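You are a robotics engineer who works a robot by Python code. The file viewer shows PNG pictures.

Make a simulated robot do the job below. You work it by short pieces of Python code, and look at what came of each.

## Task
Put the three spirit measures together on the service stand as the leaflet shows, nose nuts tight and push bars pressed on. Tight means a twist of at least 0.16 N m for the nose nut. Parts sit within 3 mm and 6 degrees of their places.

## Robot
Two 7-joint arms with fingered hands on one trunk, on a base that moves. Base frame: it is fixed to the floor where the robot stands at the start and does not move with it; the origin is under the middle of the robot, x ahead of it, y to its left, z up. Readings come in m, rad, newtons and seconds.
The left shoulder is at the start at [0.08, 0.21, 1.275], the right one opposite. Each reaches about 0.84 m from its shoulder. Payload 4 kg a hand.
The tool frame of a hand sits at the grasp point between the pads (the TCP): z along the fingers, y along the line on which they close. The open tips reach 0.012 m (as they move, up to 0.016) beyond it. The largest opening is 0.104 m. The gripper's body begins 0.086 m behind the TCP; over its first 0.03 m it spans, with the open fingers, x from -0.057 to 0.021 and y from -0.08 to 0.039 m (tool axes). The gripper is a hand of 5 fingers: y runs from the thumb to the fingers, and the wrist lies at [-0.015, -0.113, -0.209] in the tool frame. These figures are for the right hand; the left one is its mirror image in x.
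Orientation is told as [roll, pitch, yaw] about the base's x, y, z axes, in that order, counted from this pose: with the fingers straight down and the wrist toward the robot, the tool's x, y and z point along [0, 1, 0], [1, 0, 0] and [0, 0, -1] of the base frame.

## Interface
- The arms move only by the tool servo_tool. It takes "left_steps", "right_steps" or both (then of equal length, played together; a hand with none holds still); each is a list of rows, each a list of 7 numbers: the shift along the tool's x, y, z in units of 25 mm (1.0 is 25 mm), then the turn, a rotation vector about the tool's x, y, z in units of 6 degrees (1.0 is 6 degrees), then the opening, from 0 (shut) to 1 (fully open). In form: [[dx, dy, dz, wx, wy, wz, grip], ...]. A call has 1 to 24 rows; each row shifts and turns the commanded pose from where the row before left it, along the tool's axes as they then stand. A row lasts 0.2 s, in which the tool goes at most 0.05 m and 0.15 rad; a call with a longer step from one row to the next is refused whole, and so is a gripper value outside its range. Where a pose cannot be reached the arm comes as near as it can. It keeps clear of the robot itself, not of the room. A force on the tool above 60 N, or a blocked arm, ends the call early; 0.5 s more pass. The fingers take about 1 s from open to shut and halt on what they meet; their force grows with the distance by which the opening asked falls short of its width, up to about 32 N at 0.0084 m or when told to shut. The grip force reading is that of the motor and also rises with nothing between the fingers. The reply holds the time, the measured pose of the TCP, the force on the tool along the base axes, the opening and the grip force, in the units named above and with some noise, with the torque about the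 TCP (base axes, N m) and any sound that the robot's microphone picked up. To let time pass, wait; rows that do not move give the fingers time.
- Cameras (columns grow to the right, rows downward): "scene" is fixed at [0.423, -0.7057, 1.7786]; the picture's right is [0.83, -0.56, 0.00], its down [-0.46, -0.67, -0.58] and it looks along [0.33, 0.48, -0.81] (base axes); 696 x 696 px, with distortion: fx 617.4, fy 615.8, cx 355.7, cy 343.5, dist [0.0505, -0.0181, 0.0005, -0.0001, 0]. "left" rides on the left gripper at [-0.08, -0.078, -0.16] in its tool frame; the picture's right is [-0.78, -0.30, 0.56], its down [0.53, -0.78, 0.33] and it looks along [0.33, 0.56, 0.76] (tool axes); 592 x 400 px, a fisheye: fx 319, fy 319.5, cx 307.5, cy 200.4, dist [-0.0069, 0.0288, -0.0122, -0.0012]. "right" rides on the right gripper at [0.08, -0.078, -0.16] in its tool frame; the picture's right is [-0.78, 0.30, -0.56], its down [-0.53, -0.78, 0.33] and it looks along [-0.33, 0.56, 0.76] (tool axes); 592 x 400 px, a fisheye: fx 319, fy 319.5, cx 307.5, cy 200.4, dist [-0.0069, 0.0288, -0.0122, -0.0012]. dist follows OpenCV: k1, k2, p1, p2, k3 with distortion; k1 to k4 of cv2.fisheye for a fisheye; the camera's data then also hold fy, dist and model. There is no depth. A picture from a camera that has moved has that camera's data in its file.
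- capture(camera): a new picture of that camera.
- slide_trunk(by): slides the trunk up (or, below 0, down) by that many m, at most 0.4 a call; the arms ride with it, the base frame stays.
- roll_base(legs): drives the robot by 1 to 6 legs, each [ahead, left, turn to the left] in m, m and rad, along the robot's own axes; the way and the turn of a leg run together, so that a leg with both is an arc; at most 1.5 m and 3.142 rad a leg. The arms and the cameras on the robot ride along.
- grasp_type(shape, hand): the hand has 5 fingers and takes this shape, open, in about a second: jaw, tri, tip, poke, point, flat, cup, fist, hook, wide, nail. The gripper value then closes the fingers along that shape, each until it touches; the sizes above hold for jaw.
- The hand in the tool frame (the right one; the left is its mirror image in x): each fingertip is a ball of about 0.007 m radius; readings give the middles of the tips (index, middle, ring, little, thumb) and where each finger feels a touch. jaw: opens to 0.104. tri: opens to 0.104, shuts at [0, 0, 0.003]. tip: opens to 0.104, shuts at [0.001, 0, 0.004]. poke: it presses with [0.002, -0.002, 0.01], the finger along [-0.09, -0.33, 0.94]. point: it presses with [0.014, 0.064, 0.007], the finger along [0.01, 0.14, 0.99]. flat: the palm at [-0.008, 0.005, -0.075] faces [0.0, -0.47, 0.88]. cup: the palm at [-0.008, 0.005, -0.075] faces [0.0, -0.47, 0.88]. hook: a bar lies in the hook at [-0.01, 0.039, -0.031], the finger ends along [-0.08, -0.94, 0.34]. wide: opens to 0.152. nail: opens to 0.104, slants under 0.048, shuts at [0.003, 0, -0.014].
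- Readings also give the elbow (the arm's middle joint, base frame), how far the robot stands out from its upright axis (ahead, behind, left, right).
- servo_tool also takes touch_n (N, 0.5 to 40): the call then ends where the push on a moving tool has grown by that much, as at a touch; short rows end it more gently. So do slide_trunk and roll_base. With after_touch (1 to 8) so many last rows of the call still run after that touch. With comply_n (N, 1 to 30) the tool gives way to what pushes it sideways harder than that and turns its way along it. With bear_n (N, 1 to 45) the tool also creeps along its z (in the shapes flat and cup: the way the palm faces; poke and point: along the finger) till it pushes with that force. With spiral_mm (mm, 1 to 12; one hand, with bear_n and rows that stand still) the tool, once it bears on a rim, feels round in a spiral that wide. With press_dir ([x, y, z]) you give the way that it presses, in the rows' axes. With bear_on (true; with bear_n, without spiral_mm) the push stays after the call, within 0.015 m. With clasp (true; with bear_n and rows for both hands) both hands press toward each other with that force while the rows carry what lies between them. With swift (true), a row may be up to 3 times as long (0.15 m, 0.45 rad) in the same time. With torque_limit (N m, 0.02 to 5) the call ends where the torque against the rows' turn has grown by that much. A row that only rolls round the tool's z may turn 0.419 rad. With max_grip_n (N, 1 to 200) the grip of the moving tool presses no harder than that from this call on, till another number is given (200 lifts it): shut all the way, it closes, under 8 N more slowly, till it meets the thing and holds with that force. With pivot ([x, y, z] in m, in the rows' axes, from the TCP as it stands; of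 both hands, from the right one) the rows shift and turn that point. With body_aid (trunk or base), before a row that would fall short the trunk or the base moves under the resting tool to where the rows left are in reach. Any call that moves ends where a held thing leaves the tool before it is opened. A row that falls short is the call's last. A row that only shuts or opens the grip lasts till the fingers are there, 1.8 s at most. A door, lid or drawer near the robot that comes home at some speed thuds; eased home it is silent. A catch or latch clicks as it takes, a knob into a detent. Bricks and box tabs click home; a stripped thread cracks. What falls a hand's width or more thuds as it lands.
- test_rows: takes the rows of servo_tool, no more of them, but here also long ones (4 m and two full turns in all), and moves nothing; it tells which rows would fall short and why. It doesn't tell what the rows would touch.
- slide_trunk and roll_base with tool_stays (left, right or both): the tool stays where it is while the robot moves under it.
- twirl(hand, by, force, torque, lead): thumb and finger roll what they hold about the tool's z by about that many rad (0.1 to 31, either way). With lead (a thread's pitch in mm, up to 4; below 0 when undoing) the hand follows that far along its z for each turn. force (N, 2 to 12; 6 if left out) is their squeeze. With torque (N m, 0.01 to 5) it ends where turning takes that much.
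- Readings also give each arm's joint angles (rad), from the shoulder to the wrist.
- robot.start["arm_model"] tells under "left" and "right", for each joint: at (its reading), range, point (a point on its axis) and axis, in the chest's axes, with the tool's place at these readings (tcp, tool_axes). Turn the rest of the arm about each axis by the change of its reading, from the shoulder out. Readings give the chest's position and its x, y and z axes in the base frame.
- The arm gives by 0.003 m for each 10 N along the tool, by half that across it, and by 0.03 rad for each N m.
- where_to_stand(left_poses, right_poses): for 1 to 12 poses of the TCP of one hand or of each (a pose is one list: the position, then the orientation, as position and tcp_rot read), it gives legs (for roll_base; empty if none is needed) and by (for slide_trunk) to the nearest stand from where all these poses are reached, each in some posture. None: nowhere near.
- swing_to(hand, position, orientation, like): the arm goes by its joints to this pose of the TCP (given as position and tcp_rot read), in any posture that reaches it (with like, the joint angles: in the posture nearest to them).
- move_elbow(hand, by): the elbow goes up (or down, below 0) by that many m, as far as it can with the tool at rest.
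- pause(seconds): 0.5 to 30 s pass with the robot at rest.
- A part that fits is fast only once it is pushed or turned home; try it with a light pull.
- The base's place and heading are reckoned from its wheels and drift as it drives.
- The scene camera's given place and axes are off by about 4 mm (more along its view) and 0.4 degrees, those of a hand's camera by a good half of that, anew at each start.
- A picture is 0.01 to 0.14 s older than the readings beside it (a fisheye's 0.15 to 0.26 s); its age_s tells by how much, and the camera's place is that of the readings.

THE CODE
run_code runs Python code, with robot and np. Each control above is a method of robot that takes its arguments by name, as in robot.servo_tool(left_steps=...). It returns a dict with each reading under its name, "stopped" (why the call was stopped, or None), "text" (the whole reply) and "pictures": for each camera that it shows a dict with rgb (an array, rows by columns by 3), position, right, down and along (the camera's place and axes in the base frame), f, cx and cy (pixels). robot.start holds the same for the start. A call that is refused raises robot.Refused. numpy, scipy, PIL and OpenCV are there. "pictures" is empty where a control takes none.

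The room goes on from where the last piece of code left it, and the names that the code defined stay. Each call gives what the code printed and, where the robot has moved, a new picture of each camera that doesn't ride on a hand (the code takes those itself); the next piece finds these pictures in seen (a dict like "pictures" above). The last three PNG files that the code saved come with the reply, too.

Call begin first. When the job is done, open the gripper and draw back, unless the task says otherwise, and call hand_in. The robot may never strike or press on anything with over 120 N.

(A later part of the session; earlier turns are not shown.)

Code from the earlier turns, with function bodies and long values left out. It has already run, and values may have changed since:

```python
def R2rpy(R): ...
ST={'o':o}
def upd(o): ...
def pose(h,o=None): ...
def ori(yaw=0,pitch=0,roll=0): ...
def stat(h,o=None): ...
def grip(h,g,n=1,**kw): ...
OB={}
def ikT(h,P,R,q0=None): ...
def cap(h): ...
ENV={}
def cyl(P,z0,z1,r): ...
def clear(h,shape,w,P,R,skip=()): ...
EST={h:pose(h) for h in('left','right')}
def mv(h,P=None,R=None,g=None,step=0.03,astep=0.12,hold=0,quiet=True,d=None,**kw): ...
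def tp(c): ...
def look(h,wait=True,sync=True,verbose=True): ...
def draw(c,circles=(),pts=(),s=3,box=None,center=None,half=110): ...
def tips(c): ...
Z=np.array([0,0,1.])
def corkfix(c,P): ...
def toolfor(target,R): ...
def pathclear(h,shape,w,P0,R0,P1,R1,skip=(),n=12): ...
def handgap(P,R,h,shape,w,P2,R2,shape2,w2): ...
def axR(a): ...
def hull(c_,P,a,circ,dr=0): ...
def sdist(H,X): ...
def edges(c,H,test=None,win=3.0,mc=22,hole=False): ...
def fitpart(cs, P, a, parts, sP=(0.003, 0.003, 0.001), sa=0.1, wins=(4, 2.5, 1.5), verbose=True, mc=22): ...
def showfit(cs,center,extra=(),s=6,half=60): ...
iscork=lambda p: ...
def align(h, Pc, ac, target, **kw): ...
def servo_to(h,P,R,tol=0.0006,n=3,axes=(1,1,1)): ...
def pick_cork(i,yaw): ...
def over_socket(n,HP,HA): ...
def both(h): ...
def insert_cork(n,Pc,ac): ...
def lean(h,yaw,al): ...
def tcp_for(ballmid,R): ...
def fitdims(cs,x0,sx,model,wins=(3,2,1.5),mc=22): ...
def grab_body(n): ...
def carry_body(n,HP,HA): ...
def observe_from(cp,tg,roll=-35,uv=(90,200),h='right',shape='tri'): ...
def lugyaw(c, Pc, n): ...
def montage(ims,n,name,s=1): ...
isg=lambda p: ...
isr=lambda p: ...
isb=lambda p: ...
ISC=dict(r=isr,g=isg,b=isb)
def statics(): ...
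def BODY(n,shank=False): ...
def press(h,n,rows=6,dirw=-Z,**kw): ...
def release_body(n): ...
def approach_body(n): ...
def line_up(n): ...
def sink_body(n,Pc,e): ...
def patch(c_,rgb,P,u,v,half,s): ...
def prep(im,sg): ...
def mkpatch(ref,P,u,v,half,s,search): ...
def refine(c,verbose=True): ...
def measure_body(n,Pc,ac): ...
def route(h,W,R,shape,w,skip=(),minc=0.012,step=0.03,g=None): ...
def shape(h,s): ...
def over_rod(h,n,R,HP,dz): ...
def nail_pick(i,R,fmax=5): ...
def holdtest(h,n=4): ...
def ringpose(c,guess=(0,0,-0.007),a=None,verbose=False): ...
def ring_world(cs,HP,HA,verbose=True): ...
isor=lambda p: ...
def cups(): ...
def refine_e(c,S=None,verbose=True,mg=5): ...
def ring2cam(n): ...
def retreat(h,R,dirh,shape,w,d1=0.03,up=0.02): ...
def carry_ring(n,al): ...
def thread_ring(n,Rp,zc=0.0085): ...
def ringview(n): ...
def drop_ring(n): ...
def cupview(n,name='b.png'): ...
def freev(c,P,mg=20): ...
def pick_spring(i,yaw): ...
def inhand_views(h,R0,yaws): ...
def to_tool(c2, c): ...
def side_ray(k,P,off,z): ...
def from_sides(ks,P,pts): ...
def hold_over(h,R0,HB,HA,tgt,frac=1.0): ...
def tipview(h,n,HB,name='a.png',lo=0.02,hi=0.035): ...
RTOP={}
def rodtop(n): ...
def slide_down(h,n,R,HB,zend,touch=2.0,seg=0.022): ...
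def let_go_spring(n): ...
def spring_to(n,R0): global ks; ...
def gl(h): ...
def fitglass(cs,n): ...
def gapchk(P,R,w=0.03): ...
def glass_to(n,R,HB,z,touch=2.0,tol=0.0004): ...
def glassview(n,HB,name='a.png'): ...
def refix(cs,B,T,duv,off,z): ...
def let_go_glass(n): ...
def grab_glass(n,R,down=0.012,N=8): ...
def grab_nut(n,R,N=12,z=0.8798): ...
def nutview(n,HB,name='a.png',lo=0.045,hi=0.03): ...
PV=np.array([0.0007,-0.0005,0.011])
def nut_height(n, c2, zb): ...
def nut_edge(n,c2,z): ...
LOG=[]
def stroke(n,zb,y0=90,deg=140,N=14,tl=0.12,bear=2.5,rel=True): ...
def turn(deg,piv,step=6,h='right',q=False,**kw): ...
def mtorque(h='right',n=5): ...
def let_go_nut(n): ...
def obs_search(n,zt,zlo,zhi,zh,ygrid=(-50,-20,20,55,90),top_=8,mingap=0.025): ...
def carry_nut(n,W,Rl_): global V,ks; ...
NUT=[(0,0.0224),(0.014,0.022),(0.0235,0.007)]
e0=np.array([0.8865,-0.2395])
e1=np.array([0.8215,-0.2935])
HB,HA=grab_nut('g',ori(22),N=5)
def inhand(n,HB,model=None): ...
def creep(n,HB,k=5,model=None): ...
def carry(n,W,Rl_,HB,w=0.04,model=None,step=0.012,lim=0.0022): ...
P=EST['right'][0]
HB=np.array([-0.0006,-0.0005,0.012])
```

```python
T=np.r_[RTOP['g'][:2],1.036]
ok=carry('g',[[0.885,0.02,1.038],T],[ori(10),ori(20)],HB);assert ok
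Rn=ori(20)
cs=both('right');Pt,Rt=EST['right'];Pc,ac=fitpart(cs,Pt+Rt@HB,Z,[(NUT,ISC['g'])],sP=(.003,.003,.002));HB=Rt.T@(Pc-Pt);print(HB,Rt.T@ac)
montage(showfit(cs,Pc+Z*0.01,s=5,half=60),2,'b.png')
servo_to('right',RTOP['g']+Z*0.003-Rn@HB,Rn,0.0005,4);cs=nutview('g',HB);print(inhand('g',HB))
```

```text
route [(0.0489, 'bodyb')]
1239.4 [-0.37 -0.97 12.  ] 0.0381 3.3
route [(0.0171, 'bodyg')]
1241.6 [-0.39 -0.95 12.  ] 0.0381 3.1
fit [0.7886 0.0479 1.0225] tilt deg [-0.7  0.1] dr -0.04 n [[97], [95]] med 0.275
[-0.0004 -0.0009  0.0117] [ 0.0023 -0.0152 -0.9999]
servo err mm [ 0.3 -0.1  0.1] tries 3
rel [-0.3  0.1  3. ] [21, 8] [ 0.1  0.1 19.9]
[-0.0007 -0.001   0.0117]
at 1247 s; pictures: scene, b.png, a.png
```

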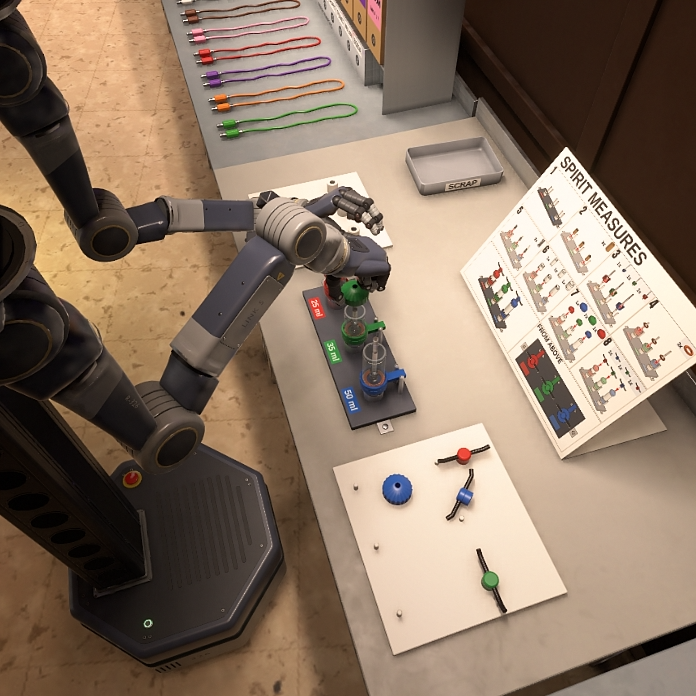

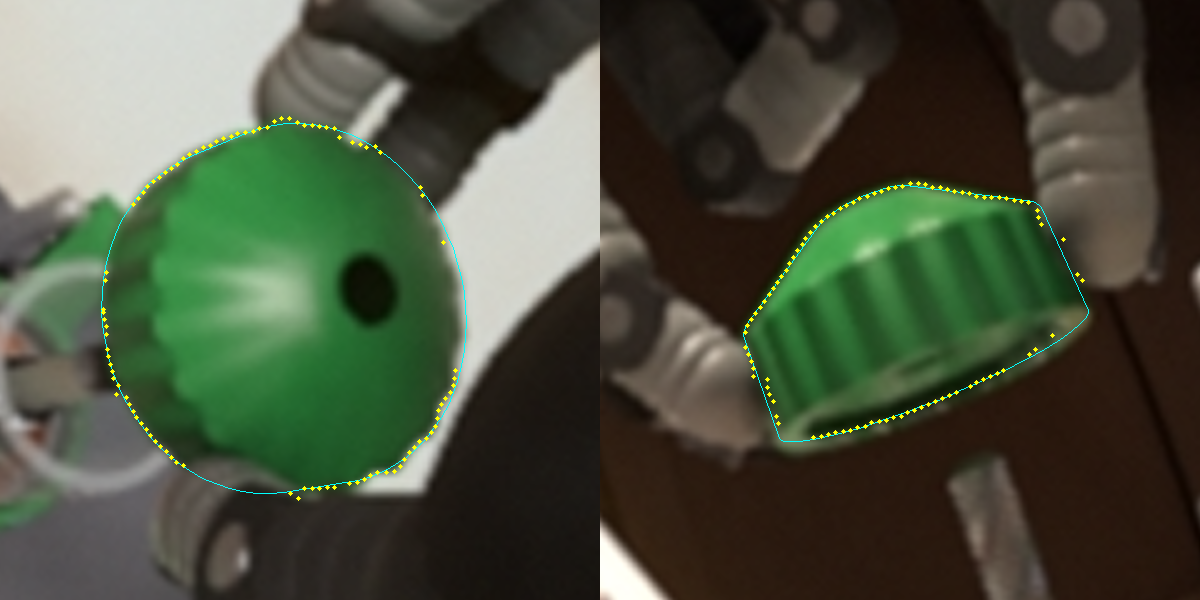

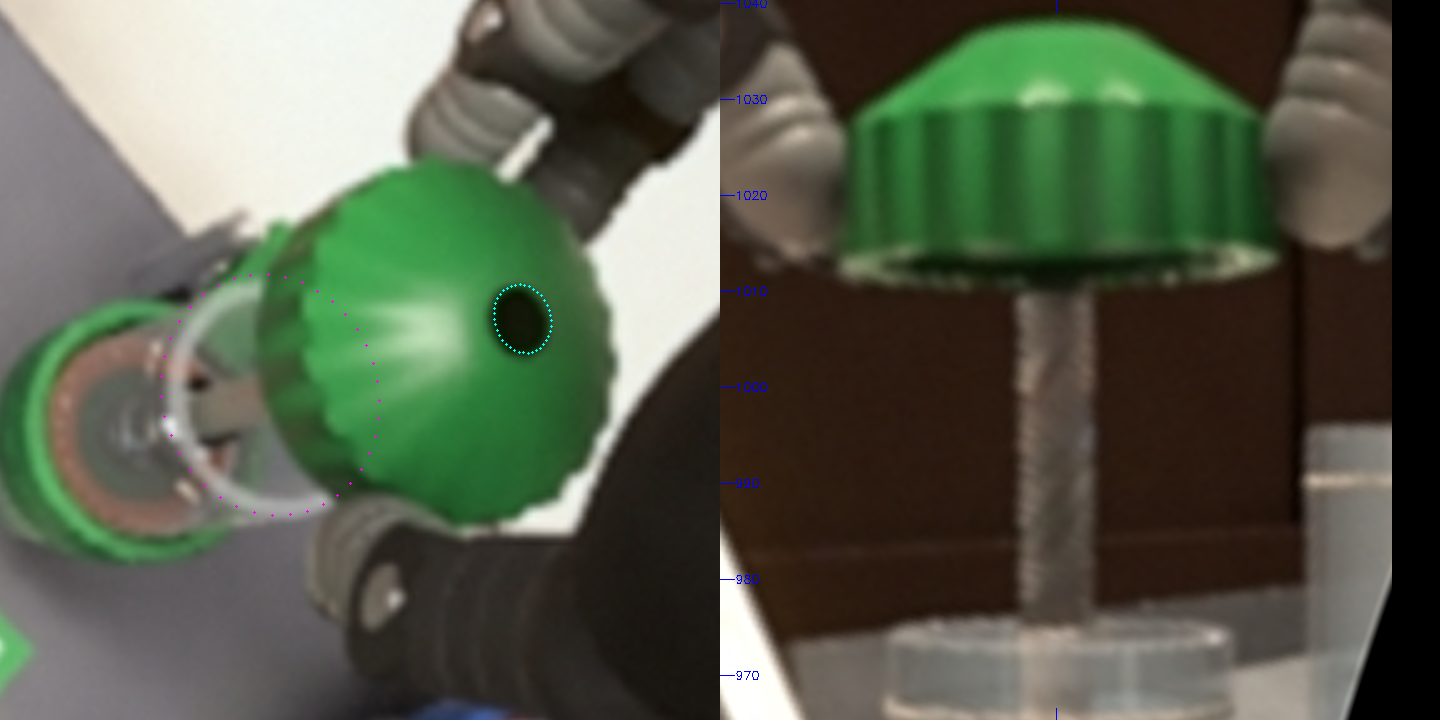

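```python
o=mv('right',d=[0.0003,-0.0002,-0.016],step=0.001,touch_n=1.8,quiet=False);cs=nutview('g',HB);stat('right')
```

```text
right t 1250.4 P [0.7866 0.046  1.0089] rpy [ 0.1  0.1 20. ] F [-0.   0.1 -0.6] T [-0.01  0.01 -0.03] w 0.0372 gf 3.5 stopped: None
    right_touch: [[0.0077, 0.0197, 0.0041], [-0.0059, 0.02, 0.0042], -, -, [0.0019, -0.0241, 0.0031]] | right joints allow a turn about the tool's z of: [2.967, -3.316]
    meas-cmd [-1.9 -2.4 -0.1] 0.1
rel [ -0.6  -0.8 -12.5] [23, 8] [ 0.2  0.1 19.9]
right t 1250.9 P [0.7865 0.0459 1.0088] rpy [ 0.1  0.1 20. ] F [ 0.5  0.5 -0.5] T [ 0.   -0.01  0.01] w 0.0372 gf 3.2 stopped: None
    left_mean force: [-0.09, -0.16, -0.35] | right_mean force: [0.05, -0.07, -0.03] | right_touch: [[0.0066, 0.0195, 0.0053], [-0.0075, 0.0198, 0.0038], -, -, [0.0017, -0.0244, 0.0033]]
at 1251 s; pictures: scene, a.png
```

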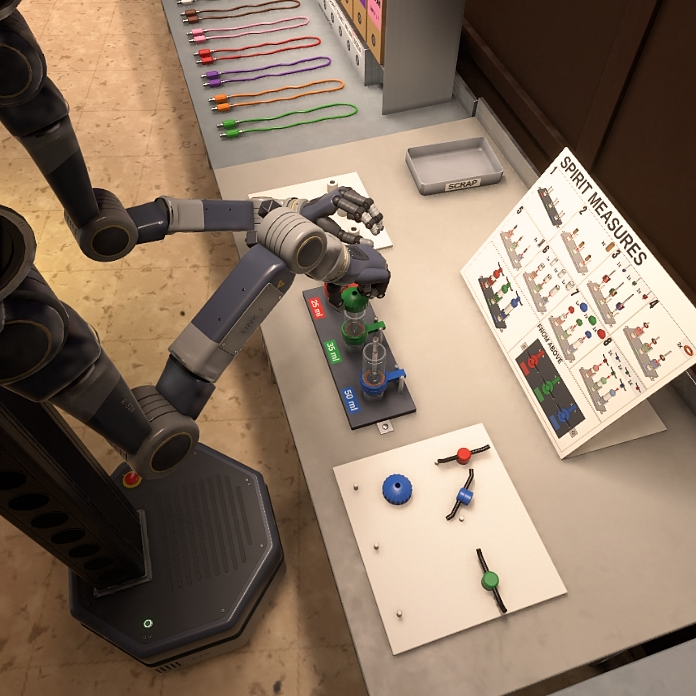

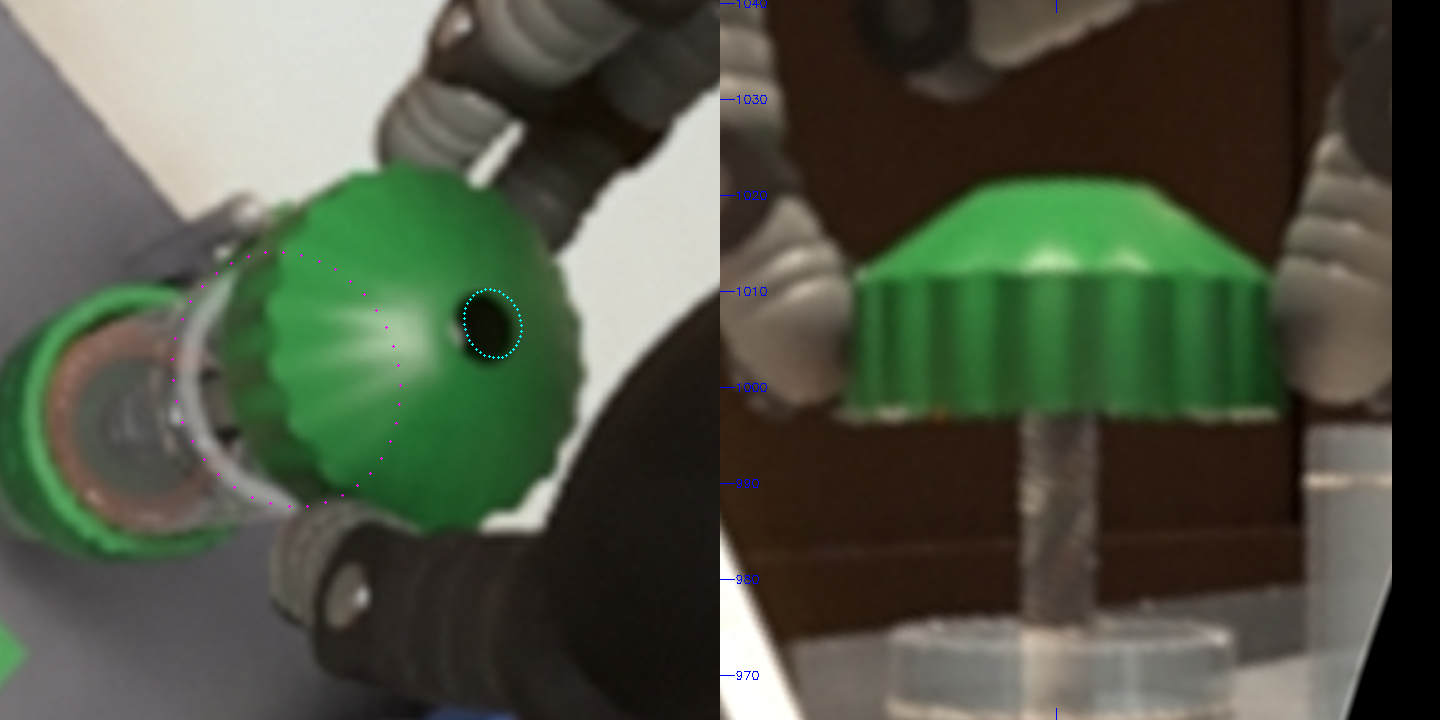

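```python
def nut_down(n):
    Pt,Rt=EST['right'];e=(RTOP[n]-(Pt+Rt@HB))*[1,1,0]
    o=mv('right',d=e-Z*0.012,step=0.0015,touch_n=1.8,quiet=False)
    if not o['stopped']:
        look('right');Pt,Rt=EST['right'];e=(RTOP[n]-(Pt+Rt@HB))*[1,1,0];print(e)
        o=mv('right',d=e-Z*0.013,step=0.001,touch_n=1.8,quiet=False)
    return nutview(n,HB,lo=0.07,hi=0.005)
cs=nut_down('g')
```

```text
right t 1253.1 P [0.788  0.0488 0.9985] rpy [ 0.1  0.2 20. ] F [-0.5 -0.2 -1.7] T [-0.    0.01 -0.01] w 0.0386 gf 3.6 stopped: None
    right_touch: [[0.0068, 0.0196, 0.0043], [-0.0067, 0.0197, 0.0037], -, -, [0.0007, -0.0238, 0.0024]] | right joints allow a turn about the tool's z of: [2.967, -3.316]
    meas-cmd [-0.6  0.4  1. ] 0.12
lm 24 ['l0', 'l1', 't00', 't01', 't02', 't10', 't11', 't12', 't22'] d [ 0.3  1.  -0.7  1.2  0.8 -0.4] res 0.04
seen pose [0.7886 0.0493 0.9978] [ 0.14  0.13 19.94] seen-cmd [0.1 0.9 0.2]
[-0.0001 -0.0009  0.    ]
right t 1257.1 P [0.7901 0.0461 0.989 ] rpy [ 0.1  0.2 20. ] F [-0.5 -0.5 -0.2] T [-0.01  0.03 -0.03] w 0.0384 gf 4.1 stopped: stopped in row 14 (right hand): the force on the tool changed by as much as was asked; the commanded pose now lies on the row's line, as far along as the tool got
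    right_touch: [[0.0086, 0.0196, 0.0036], [-0.0066, 0.0199, 0.0038], -, -, [0.0025, -0.0235, 0.003]] | right joints allow a turn about the tool's z of: [2.967, -3.316] | stopped in row 14 (right hand): the force on the tool changed by as much as was asked; the commanded pose now lies on the row's line, as far along as the tool got
    meas-cmd [ 1.5 -2.3  4.2] 0.1
rel [  0.7  -1.1 -34.1] [27, 8] [ 0.2  0.1 19.9]
at 1258 s; pictures: scene, a.png
```

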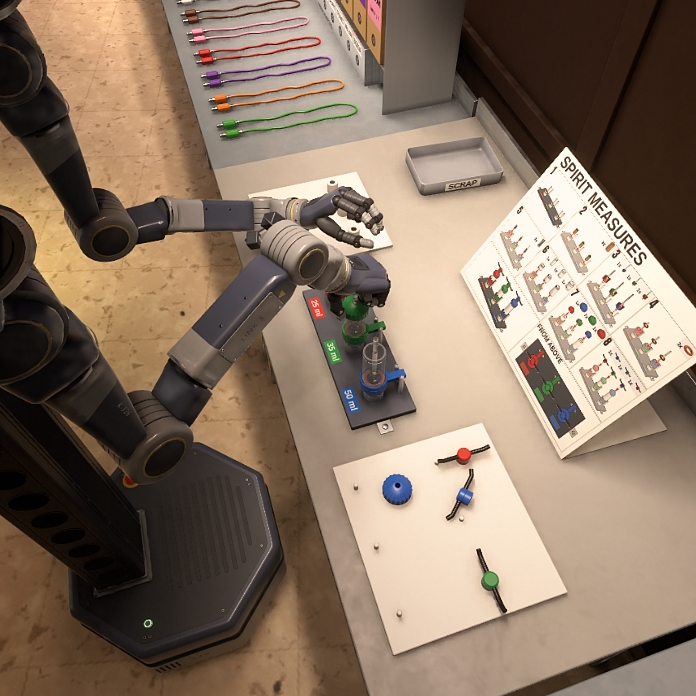

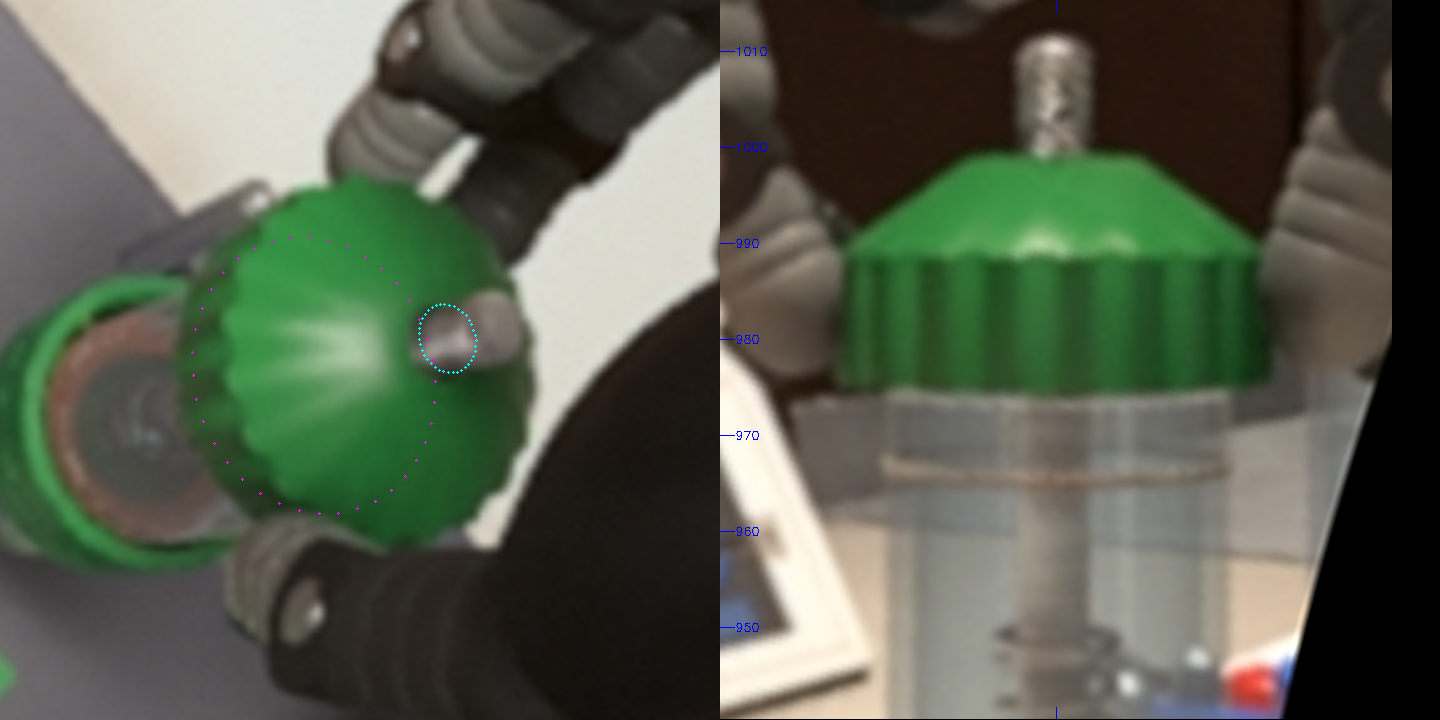

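```python
def room(n,zb,ys=(-50,-25,0,25,50,70,90)):
    out=[]
    for y in ys:
        R=ori(y);P=np.r_[RTOP[n][:2],zb]-R@PV;out.append((y,float(gapchk(P,R,0.06)),clear('right','tri',0.058,P,R,('body'+n,'gl'+n,'spr'+n))[:2],float(np.round(ikT('right',P,R)[2],2))))
    for r_ in out:print(r_)
    return min(r_[1] for r_ in out),min(r_[2][0] for r_ in out)
g_,c_=room('g',0.972);assert g_>0.02 and c_>0.01
mv('right',d=[-0.0005,0.001,0],step=0.001)
grip('right',0.0,2,max_grip_n=12);o=press('right',3,4)
o=turn(70,HB,bear_n=3,torque_limit=0.12)
if not o['stopped']:
    grip('right',0.56,3);zb=0.976
    for k in range(3):
        o=stroke('g',zb);zb-=0.00058
        if o['stopped']:break
print(LOG)
```

```text
(-50, 0.084, (np.float64(0.0412), 'glb'), 0.51)
(-25, 0.107, (np.float64(0.0426), 'glb'), 0.53)
(0, 0.098, (np.float64(0.044), 'stand'), 0.66)
(25, 0.081, (np.float64(0.0441), 'stand'), 0.76)
(50, 0.075, (np.float64(0.0445), 'nutOnr'), 0.89)
(70, 0.075, (np.float64(0.0371), 'nutOnr'), 0.91)
(90, 0.08, (np.float64(0.0351), 'glb'), 0.84)
right t 1260.1 P [0.7884 0.0482 0.9876] rpy [ 0.1  0.1 20. ] F [ 0.3 -0.6  2.8] T [0.03 0.01 0.  ] w 0.0369 gf 12.1 stopped: None
    left_mean force: [-0.18, 0.0, 0.1] | right_mean force: [-0.27, -0.38, 2.37] | right_touch: [[0.0074, 0.0203, 0.0038], [-0.007, 0.0196, 0.0033], -, -, [0.0023, -0.0234, 0.0038]] | right joints allow a turn about the tool's z of: [2.967, -3.316]
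right t 1263.0 P [0.789  0.0477 0.9874] rpy [  0.1  -0.1 -50.1] F [-1.1  0.2  2.8] T [0.02 0.03 0.02] w 0.0369 gf 11.7 stopped: None
    right_touch: [[0.0085, 0.0209, 0.0039], [-0.0068, 0.0201, 0.0041], -, -, [0.0014, -0.0239, 0.0022]] | right joints allow a turn about the tool's z of: [1.745, -4.538]
  turned 70.1 pivot moved [ 0.5  0.5 -0.2] F [-1.1  0.2  2.8] Tz 0.02 w 0.0369
  turned -140.0 pivot moved [1.  0.3 0.9] F [-0.5 -0.2 -0.9] Tz 0.03 w 0.0594
rel [  0.6   0.1 -34.4] [11, 8] [-0.1 -0.2 90. ]
edge 974.15
  turned 139.9 pivot moved [-1.6  1.6 -1.7] F [ 0.1 -0.1  3.7] Tz 0.03 w 0.0361
  turned -139.7 pivot moved [-0.5 -3.1 -0.5] F [-0.5 -0.2  0.6] Tz 0.02 w 0.0587
rel [ -0.3   0.3 -35. ] [11, 8] [-0.1 -0.2 90.1]
edge 972.47
  turned 140.1 pivot moved [ 0.1  0.3 -3. ] F [ 0.8 -0.5  2.1] Tz 0.06 w 0.0365
  turned -140.2 pivot moved [ 2.  -2.3  1.9] F [-0.3  0.5  0.5] Tz -0.02 w 0.0588
rel [ -0.1   0.2 -35.9] [11, 8] [ 0.3 -0.1 89.9]
edge 972.09
  turned 139.6 pivot moved [ 0.6  0.1 -1.3] F [ 0.1 -0.2  1.4] Tz 0.03 w 0.0361
[('r', np.float64(957.6)), ('r', np.float64(957.2)), ('r', np.float64(956.5)), ('r', np.float64(955.75)), ('r', np.float64(955.45)), ('r', np.float64(954.97)), ('g', np.float64(974.15)), ('g', np.float64(972.47)), ('g', np.float64(972.09))]
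at 1309 s; pictures: scene, a.png
```

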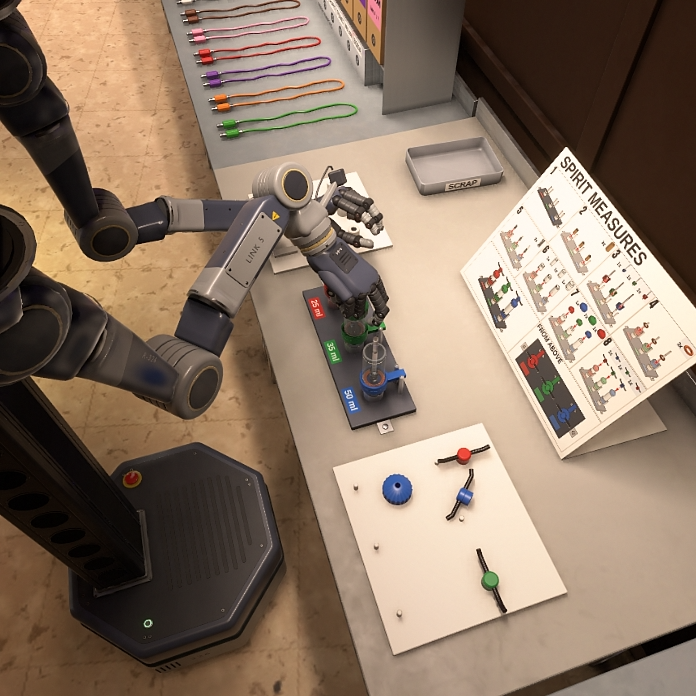

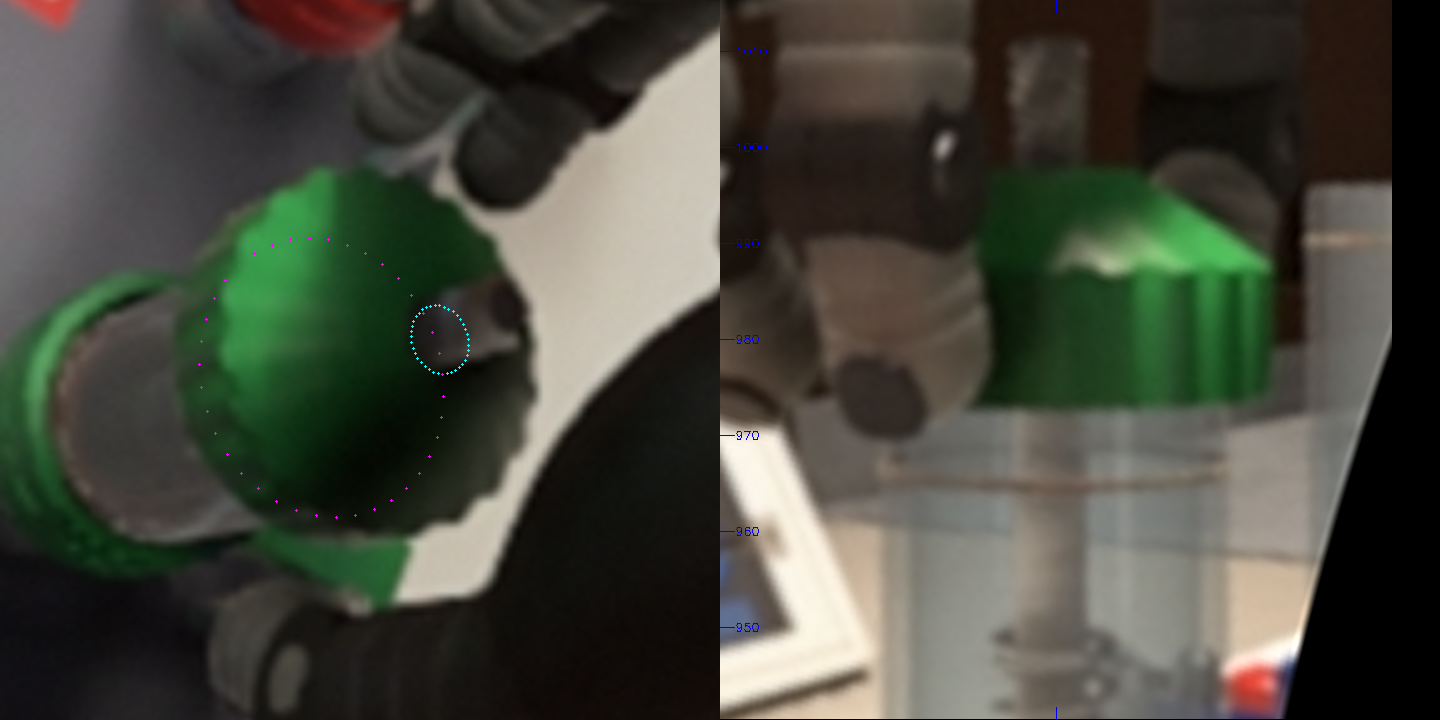

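```python
for k in range(6):
    o=stroke('g',zb);zb-=0.00058
    if o['stopped']:break
print(LOG[6:]);print(mtorque())
```

```text
turned -139.6 pivot moved [ 0.5 -0.6 -0.5] F [ 0.1 -0.4 -0.1] Tz 0.03 w 0.0588
rel [  0.    0.3 -36.9] [11, 8] [-0.   0.1 89.9]
edge 971.71
  turned 139.7 pivot moved [ 1.6 -0.3 -0.7] F [-1.1 -0.6  1.8] Tz 0.04 w 0.0362
  turned -139.7 pivot moved [ 0.6 -2.3  0.1] F [-0.3  0.5 -0.2] Tz 0.03 w 0.0593
rel [  0.1   0.  -36.6] [11, 8] [-0.   0.4 89.8]
edge 971.13
  turned 139.8 pivot moved [-0.5  1.8 -1.5] F [-0.6  0.4  1.2] Tz 0.05 w 0.0357
  turned -140.0 pivot moved [-0.6 -0.8  0.2] F [0.4 0.4 0.2] Tz 0.04 w 0.0583
rel [  0.5  -0.1 -38. ] [11, 8] [ 0.1  0.1 90. ]
edge 971.35
  turned 139.6 pivot moved [ 0.7  0.9 -2.1] F [-0.2  0.9  1.1] Tz 0.07 w 0.0353
  turned -139.4 pivot moved [ 0.9  0.2 -0.3] F [0.2 0.1 0.4] Tz 0.02 w 0.058
rel [ -0.3   0.1 -38.1] [11, 8] [ 0.2 -0.2 89.8]
edge 969.77
  turned 140.0 pivot moved [ 0.4  2.2 -1.6] F [0.4 0.5 1.9] Tz 0.02 w 0.036
  turned -140.3 pivot moved [0.2 0.2 0.1] F [-0.2 -0.3 -0.1] Tz 0.02 w 0.058
rel [ -0.5   0.3 -38.5] [11, 8] [ 0.1 -0.1 90.2]
edge 969.94
right t 1377.7 P [0.7889 0.049  0.9831] rpy [ 0.1 -0.1 57.4] F [0.1 0.2 0.5] T [-0.01 -0.01  0.02] w 0.0369 gf 14.4 stopped: stopped in row 7 (right hand): the torque grew by the amount asked; the commanded pose is now the measured one
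    right_touch: [[0.0075, 0.0206, 0.0038], [-0.0079, 0.0199, 0.0041], -, -, [0.0002, -0.023, 0.0028]] | right joints allow a turn about the tool's z of: [3.665, -2.618] | stopped in row 7 (right hand): the torque grew by the amount asked; the commanded pose is now the measured one
  turned 32.8 pivot moved [-0.1  0.4 -0.2] F [0.1 0.2 0.5] Tz 0.02 w 0.0369
[('g', np.float64(974.15)), ('g', np.float64(972.47)), ('g', np.float64(972.09)), ('g', np.float64(971.71)), ('g', np.float64(971.13)), ('g', np.float64(971.35)), ('g', np.float64(969.77)), ('g', np.float64(969.94))]
(array([0.0096, 0.0027, 0.002 ]), array([-0.1566,  0.0386,  0.32  ]))
at 1380 s; pictures: scene, a.png
```

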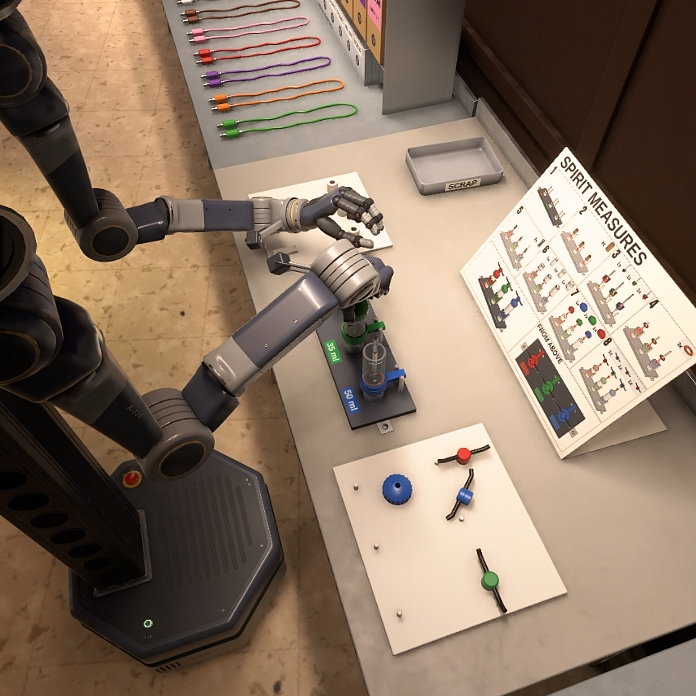

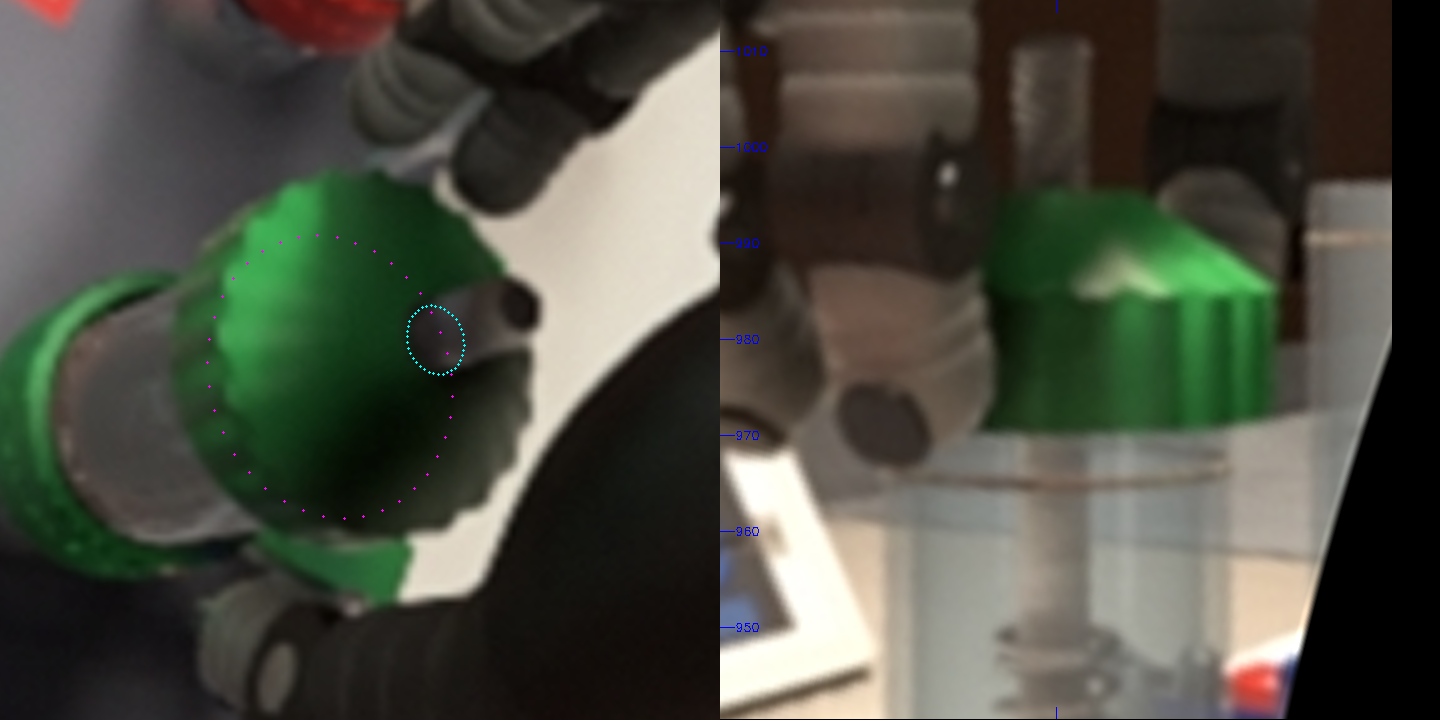

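```python
def tighten(n,goal=0.225):
    grip('right',0.0,2,max_grip_n=20);T_,F_=mtorque(n=3);print(T_.round(3),F_.round(1),ST['o']['right_gripper_force'])
    c0=cap('right');ims=[draw(c0,[],s=5,center=EST['right'][0],half=60)]
    for k in range(12):
        if T_[2]>goal:break
        d=5 if T_[2]<0.13 else 3
        o=turn(d,PV,step=1.5,bear_n=2.5,q=True);T_,F_=mtorque(n=4);print('yaw',np.degrees(R2rpy(pose('right')[1])[2]).round(1),'T',T_.round(3),'F',F_.round(1))
        if o['stopped']:break
    T_,F_=mtorque(n=8);print('held',T_.round(3),F_.round(1))
    c0=cap('right');ims.append(draw(c0,[],s=5,center=EST['right'][0],half=60));montage(ims,2,'b.png')
tighten('g')
```

```text
[-0.002  0.02   0.01 ] [ 0.  -0.2  0.1] 20.5
  turned 4.7 pivot moved [-0.5  0.7 -1.6] F [-0.2 -0.2  3.2] Tz 0.08 w 0.0354
yaw 52.4 T [ 0.022 -0.004  0.128] F [0.5 1.1 3.7]
  turned 4.2 pivot moved [-0.1  0.3  0. ] F [-0.9  1.9  3.9] Tz 0.27 w 0.0343
yaw 48.2 T [0.024 0.025 0.278] F [-0.1  1.7  3.7]
held [0.009 0.025 0.275] [-0.5  1.8  2.8]
at 1393 s; pictures: scene, b.png
```

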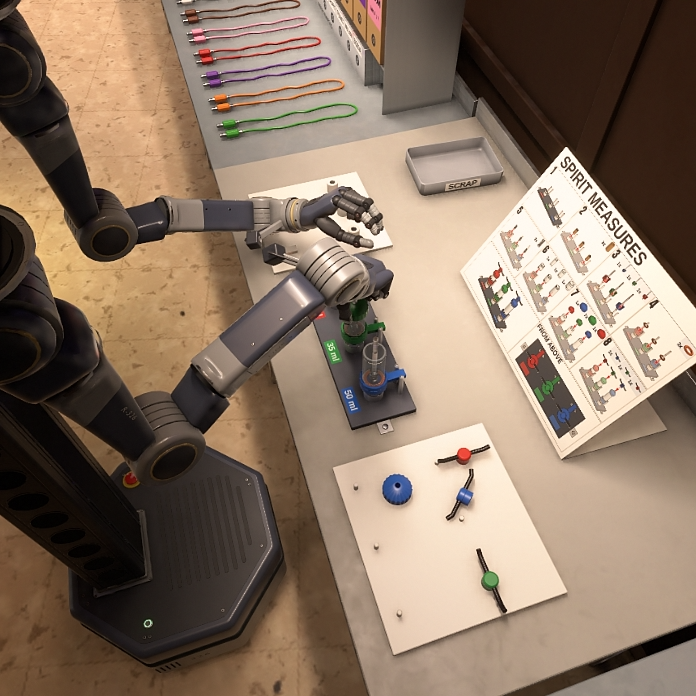

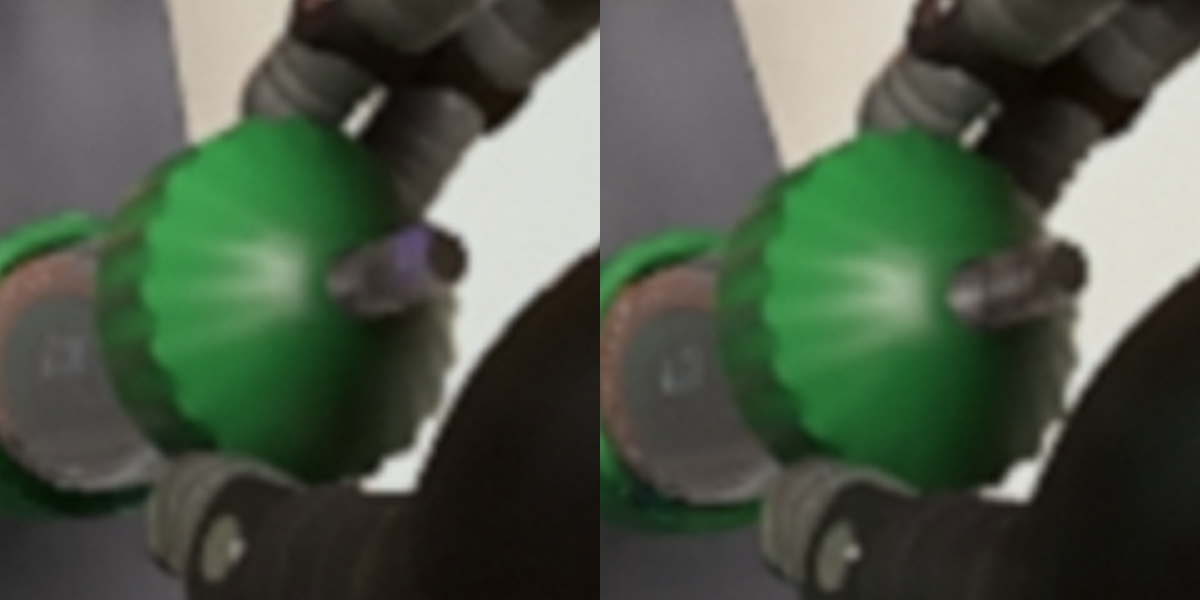

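```python
cs=let_go_nut('g')
P=OB['nutb'].copy()
for yaw in (-90,-70,-50,-30,0,20):
    Pg=np.r_[P[:2],0.8795];print(yaw,clear('right','tri',0.06,Pg,ori(yaw),('nutb','table'))[:2],np.round(ikT('right',Pg,ori(yaw))[1:3],3))
route('right',[EST['right'][0]+Z*0.03,[0.77,-0.15,1.07],P+Z*0.09],[ori(20),ori(5),ori(0)],'tri',0.06,g=0.6,minc=0.008)
res=obs_search('b',1.02,0.975,1.06,1.008)
```

```text
right t 1393.7 P [0.7888 0.0487 0.9826] rpy [ 0.2 -0.4 47.9] F [-0.3  1.9  2.7] T [0.04 0.   0.16] w 0.0373 gf 6.1 stopped: None
    left_mean force: [0.0, -0.22, -0.27] | right_mean force: [0.14, 1.66, 3.01] | right_touch: [[0.0069, 0.0209, 0.0039], [-0.008, 0.0201, 0.0037], -, -, [0.0003, -0.0233, 0.0042]] | right joints allow a turn about the tool's z of: [3.491, -2.793]
-90 (np.float64(0.0368), 'barb') [0.   0.77]
-70 (np.float64(0.0266), 'barb') [0.    0.691]
-50 (np.float64(0.0224), 'pegs') [0.    0.834]
-30 (np.float64(0.0133), 'pegs') [0.    0.956]
0 (np.float64(0.019), 'pegs') [0.    0.975]
20 (np.float64(0.0237), 'barr') [0.    0.868]
route [(0.0335, 'bodyg'), (0.0308, 'bodyb'), (0.0781, 'bodyb')]
0 (120, 0.22, 1.02, 45, (510, 200), 0.0259, 0.03, 0.75, array([0.8447, 0.049 , 1.073 ]))
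1 (135, 0.22, 1.02, 45, (510, 200), 0.0363, 0.026, 0.54, array([0.8152, 0.0604, 1.073 ]))
2 (150, 0.22, 1.02, 45, (510, 200), 0.0382, 0.03, 0.29, array([0.7838, 0.0637, 1.073 ]))
3 (150, 0.22, 1.02, 20, (540, 200), 0.023, 0.076, 0.46, array([0.7873, 0.0917, 1.0292]))
4 (120, 0.25, 1.02, 45, (510, 200), 0.0441, 0.031, 0.77, array([0.8297, 0.075 , 1.073 ]))
5 (135, 0.25, 1.02, 45, (510, 200), 0.0484, 0.037, 0.59, array([0.794 , 0.0816, 1.073 ]))
6 (150, 0.25, 1.02, 20, (510, 200), 0.0255, 0.073, 0.48, array([0.7641, 0.0897, 1.0244]))
7 (150, 0.25, 1.02, 45, (510, 200), 0.0538, 0.031, 0.32, array([0.7578, 0.0787, 1.073 ]))
at 1403 s; pictures: scene, a.png
```

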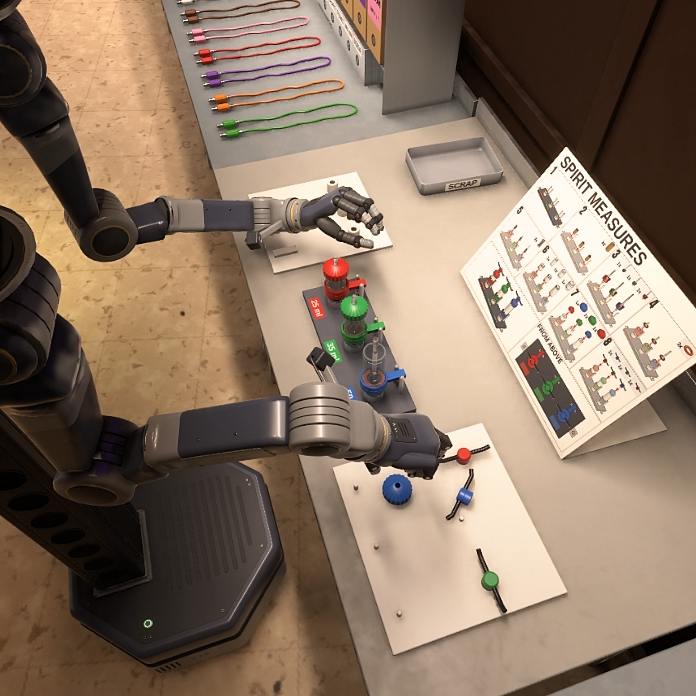

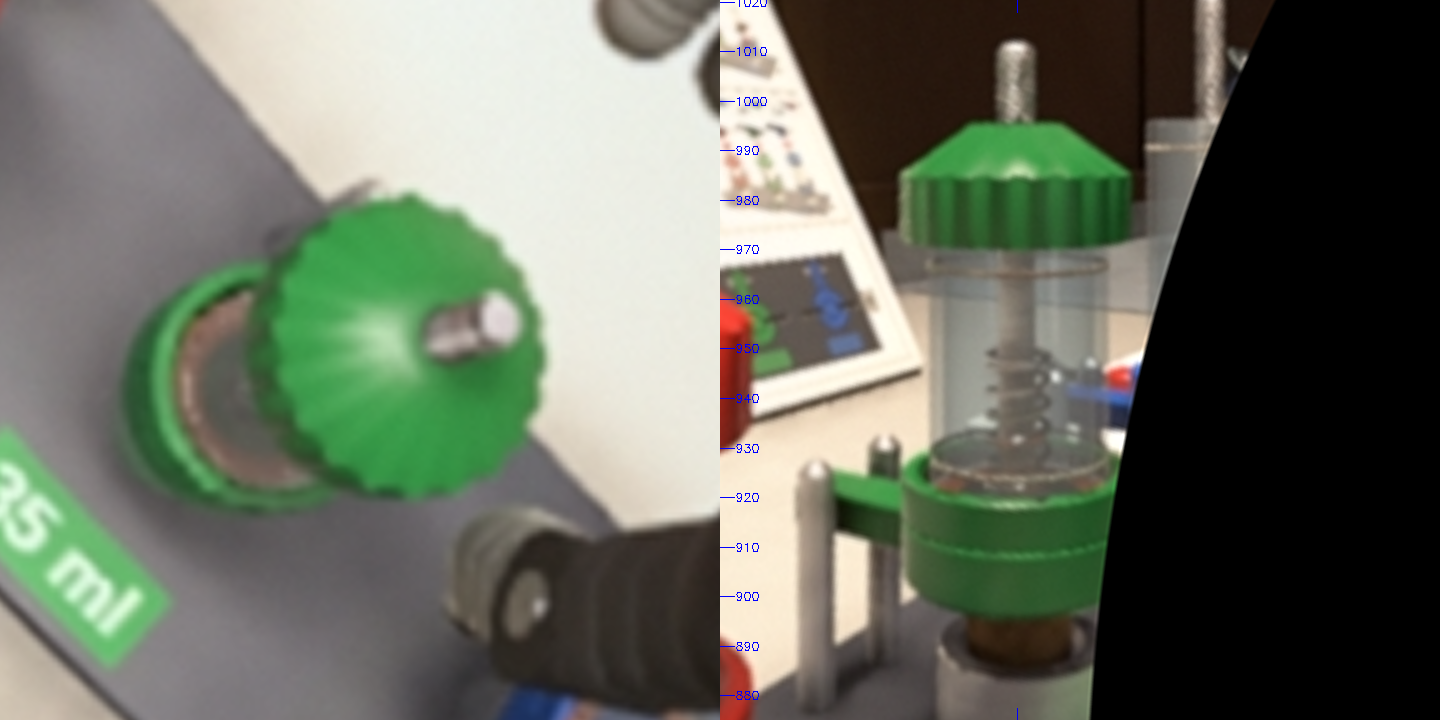

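```python
Po,Ro=res[5][9:11];Pl,Rl=EST['left']
route('left',[np.r_[Pl[:2],1.085],np.r_[Po[:2],1.09],Po],[Rl,Ro,Ro],'tri',0.02)
HB,HA=grab_nut('b',ori(15),N=5);print(HB,HA)
creep('b',HB,1);mv('right',d=Z*0.003,step=0.002);creep('b',HB,4)
```

```text
route [(0.0305, 'ridges'), (0.057, 'bodyr'), (0.0484, 'bodyg')]
left t 1403.9 P [0.8606 0.1748 1.0881] rpy [-41.2 -69.3  -5. ] F [-0.1 -0.7  0.7] T [0.01 0.01 0.  ] w 0.0222 gf 0.0 stopped: None
    left joints allow a turn about the tool's z of: [1.92, -0.873]
    meas-cmd [-1.7 -2.2  3.1] 0.3
route [(0.022, 'nutb')]
servo err mm [-0.3  0.8  0.1] tries 1
servo err mm [ 0.4 -0.2 -0. ] tries 1
fit [ 0.7658 -0.2306  0.8682] tilt deg [ 0.1 -1.9] dr -0.11 n [[128]] med 0.345
right t 1415.3 P [ 0.7655 -0.2314  0.8799] rpy [ 0.1 -0.1 14.9] F [-0.1  1.  -0.1] T [ 0.02  0.01 -0.01] w 0.0386 gf 5.3 stopped: None
    left_mean force: [0.21, -0.12, 0.33] | right_mean force: [-0.05, -0.04, 0.04] | right_touch: [[0.0065, 0.0207, 0.0041], [-0.0078, 0.0197, 0.0044], -, -, [-0.0011, -0.0228, 0.0034]]
[[0.0085, 0.0253, 0.0051], [-0.0092, 0.0263, 0.0037], [-0.025, -0.0055, -0.0634], [-0.0372, -0.0059, -0.0683], [0.0001, -0.0295, 0.0029]]
lm 8 ['l2', 't20', 't21', 't22'] d [ 0.2 -0.1 -0.1 -0.   0.1 -0.4] res 0.05
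seen pose [ 0.7656 -0.2311  0.8801] [ 0.18 -0.01 14.86] seen-cmd [-0.2 -0.5  0.3]
fit [ 0.7646 -0.2315  0.8682] tilt deg [ 2.4 -3.4] dr 0.18 n [[116]] med 0.26
[-0.0002 -0.0011  0.0119] [-0.0658  0.0253 -0.9975]
1416.6 [-0.54 -0.84 11.91] 0.0386 4.8 [[6.9, 20.9, 4.6], [-7.7, 20.3, 3.8], [-1.7, -22.9, 2.7]]
1418.2 [-0.44 -0.9  11.91] 0.0386 4.9 [[6.9, 20.6, 4.0], [-8.5, 19.8, 4.5], [-0.7, -23.0, 2.8]]
1419.0 [-0.48 -0.89 11.91] 0.0386 4.6 [[6.9, 20.4, 4.2], [-8.0, 19.4, 2.9], [-0.7, -22.8, 2.4]]
1419.8 [-0.47 -0.84 11.91] 0.0386 4.4 [[6.5, 21.1, 4.3], [-7.5, 19.0, 3.6], [-0.9, -23.6, 2.9]]
1420.6 [-0.49 -0.85 11.91] 0.0386 4.6 [[6.7, 20.6, 4.2], [-8.9, 20.1, 4.2], [-1.0, -22.6, 2.8]]
at 1421 s; pictures: scene, a.png
```

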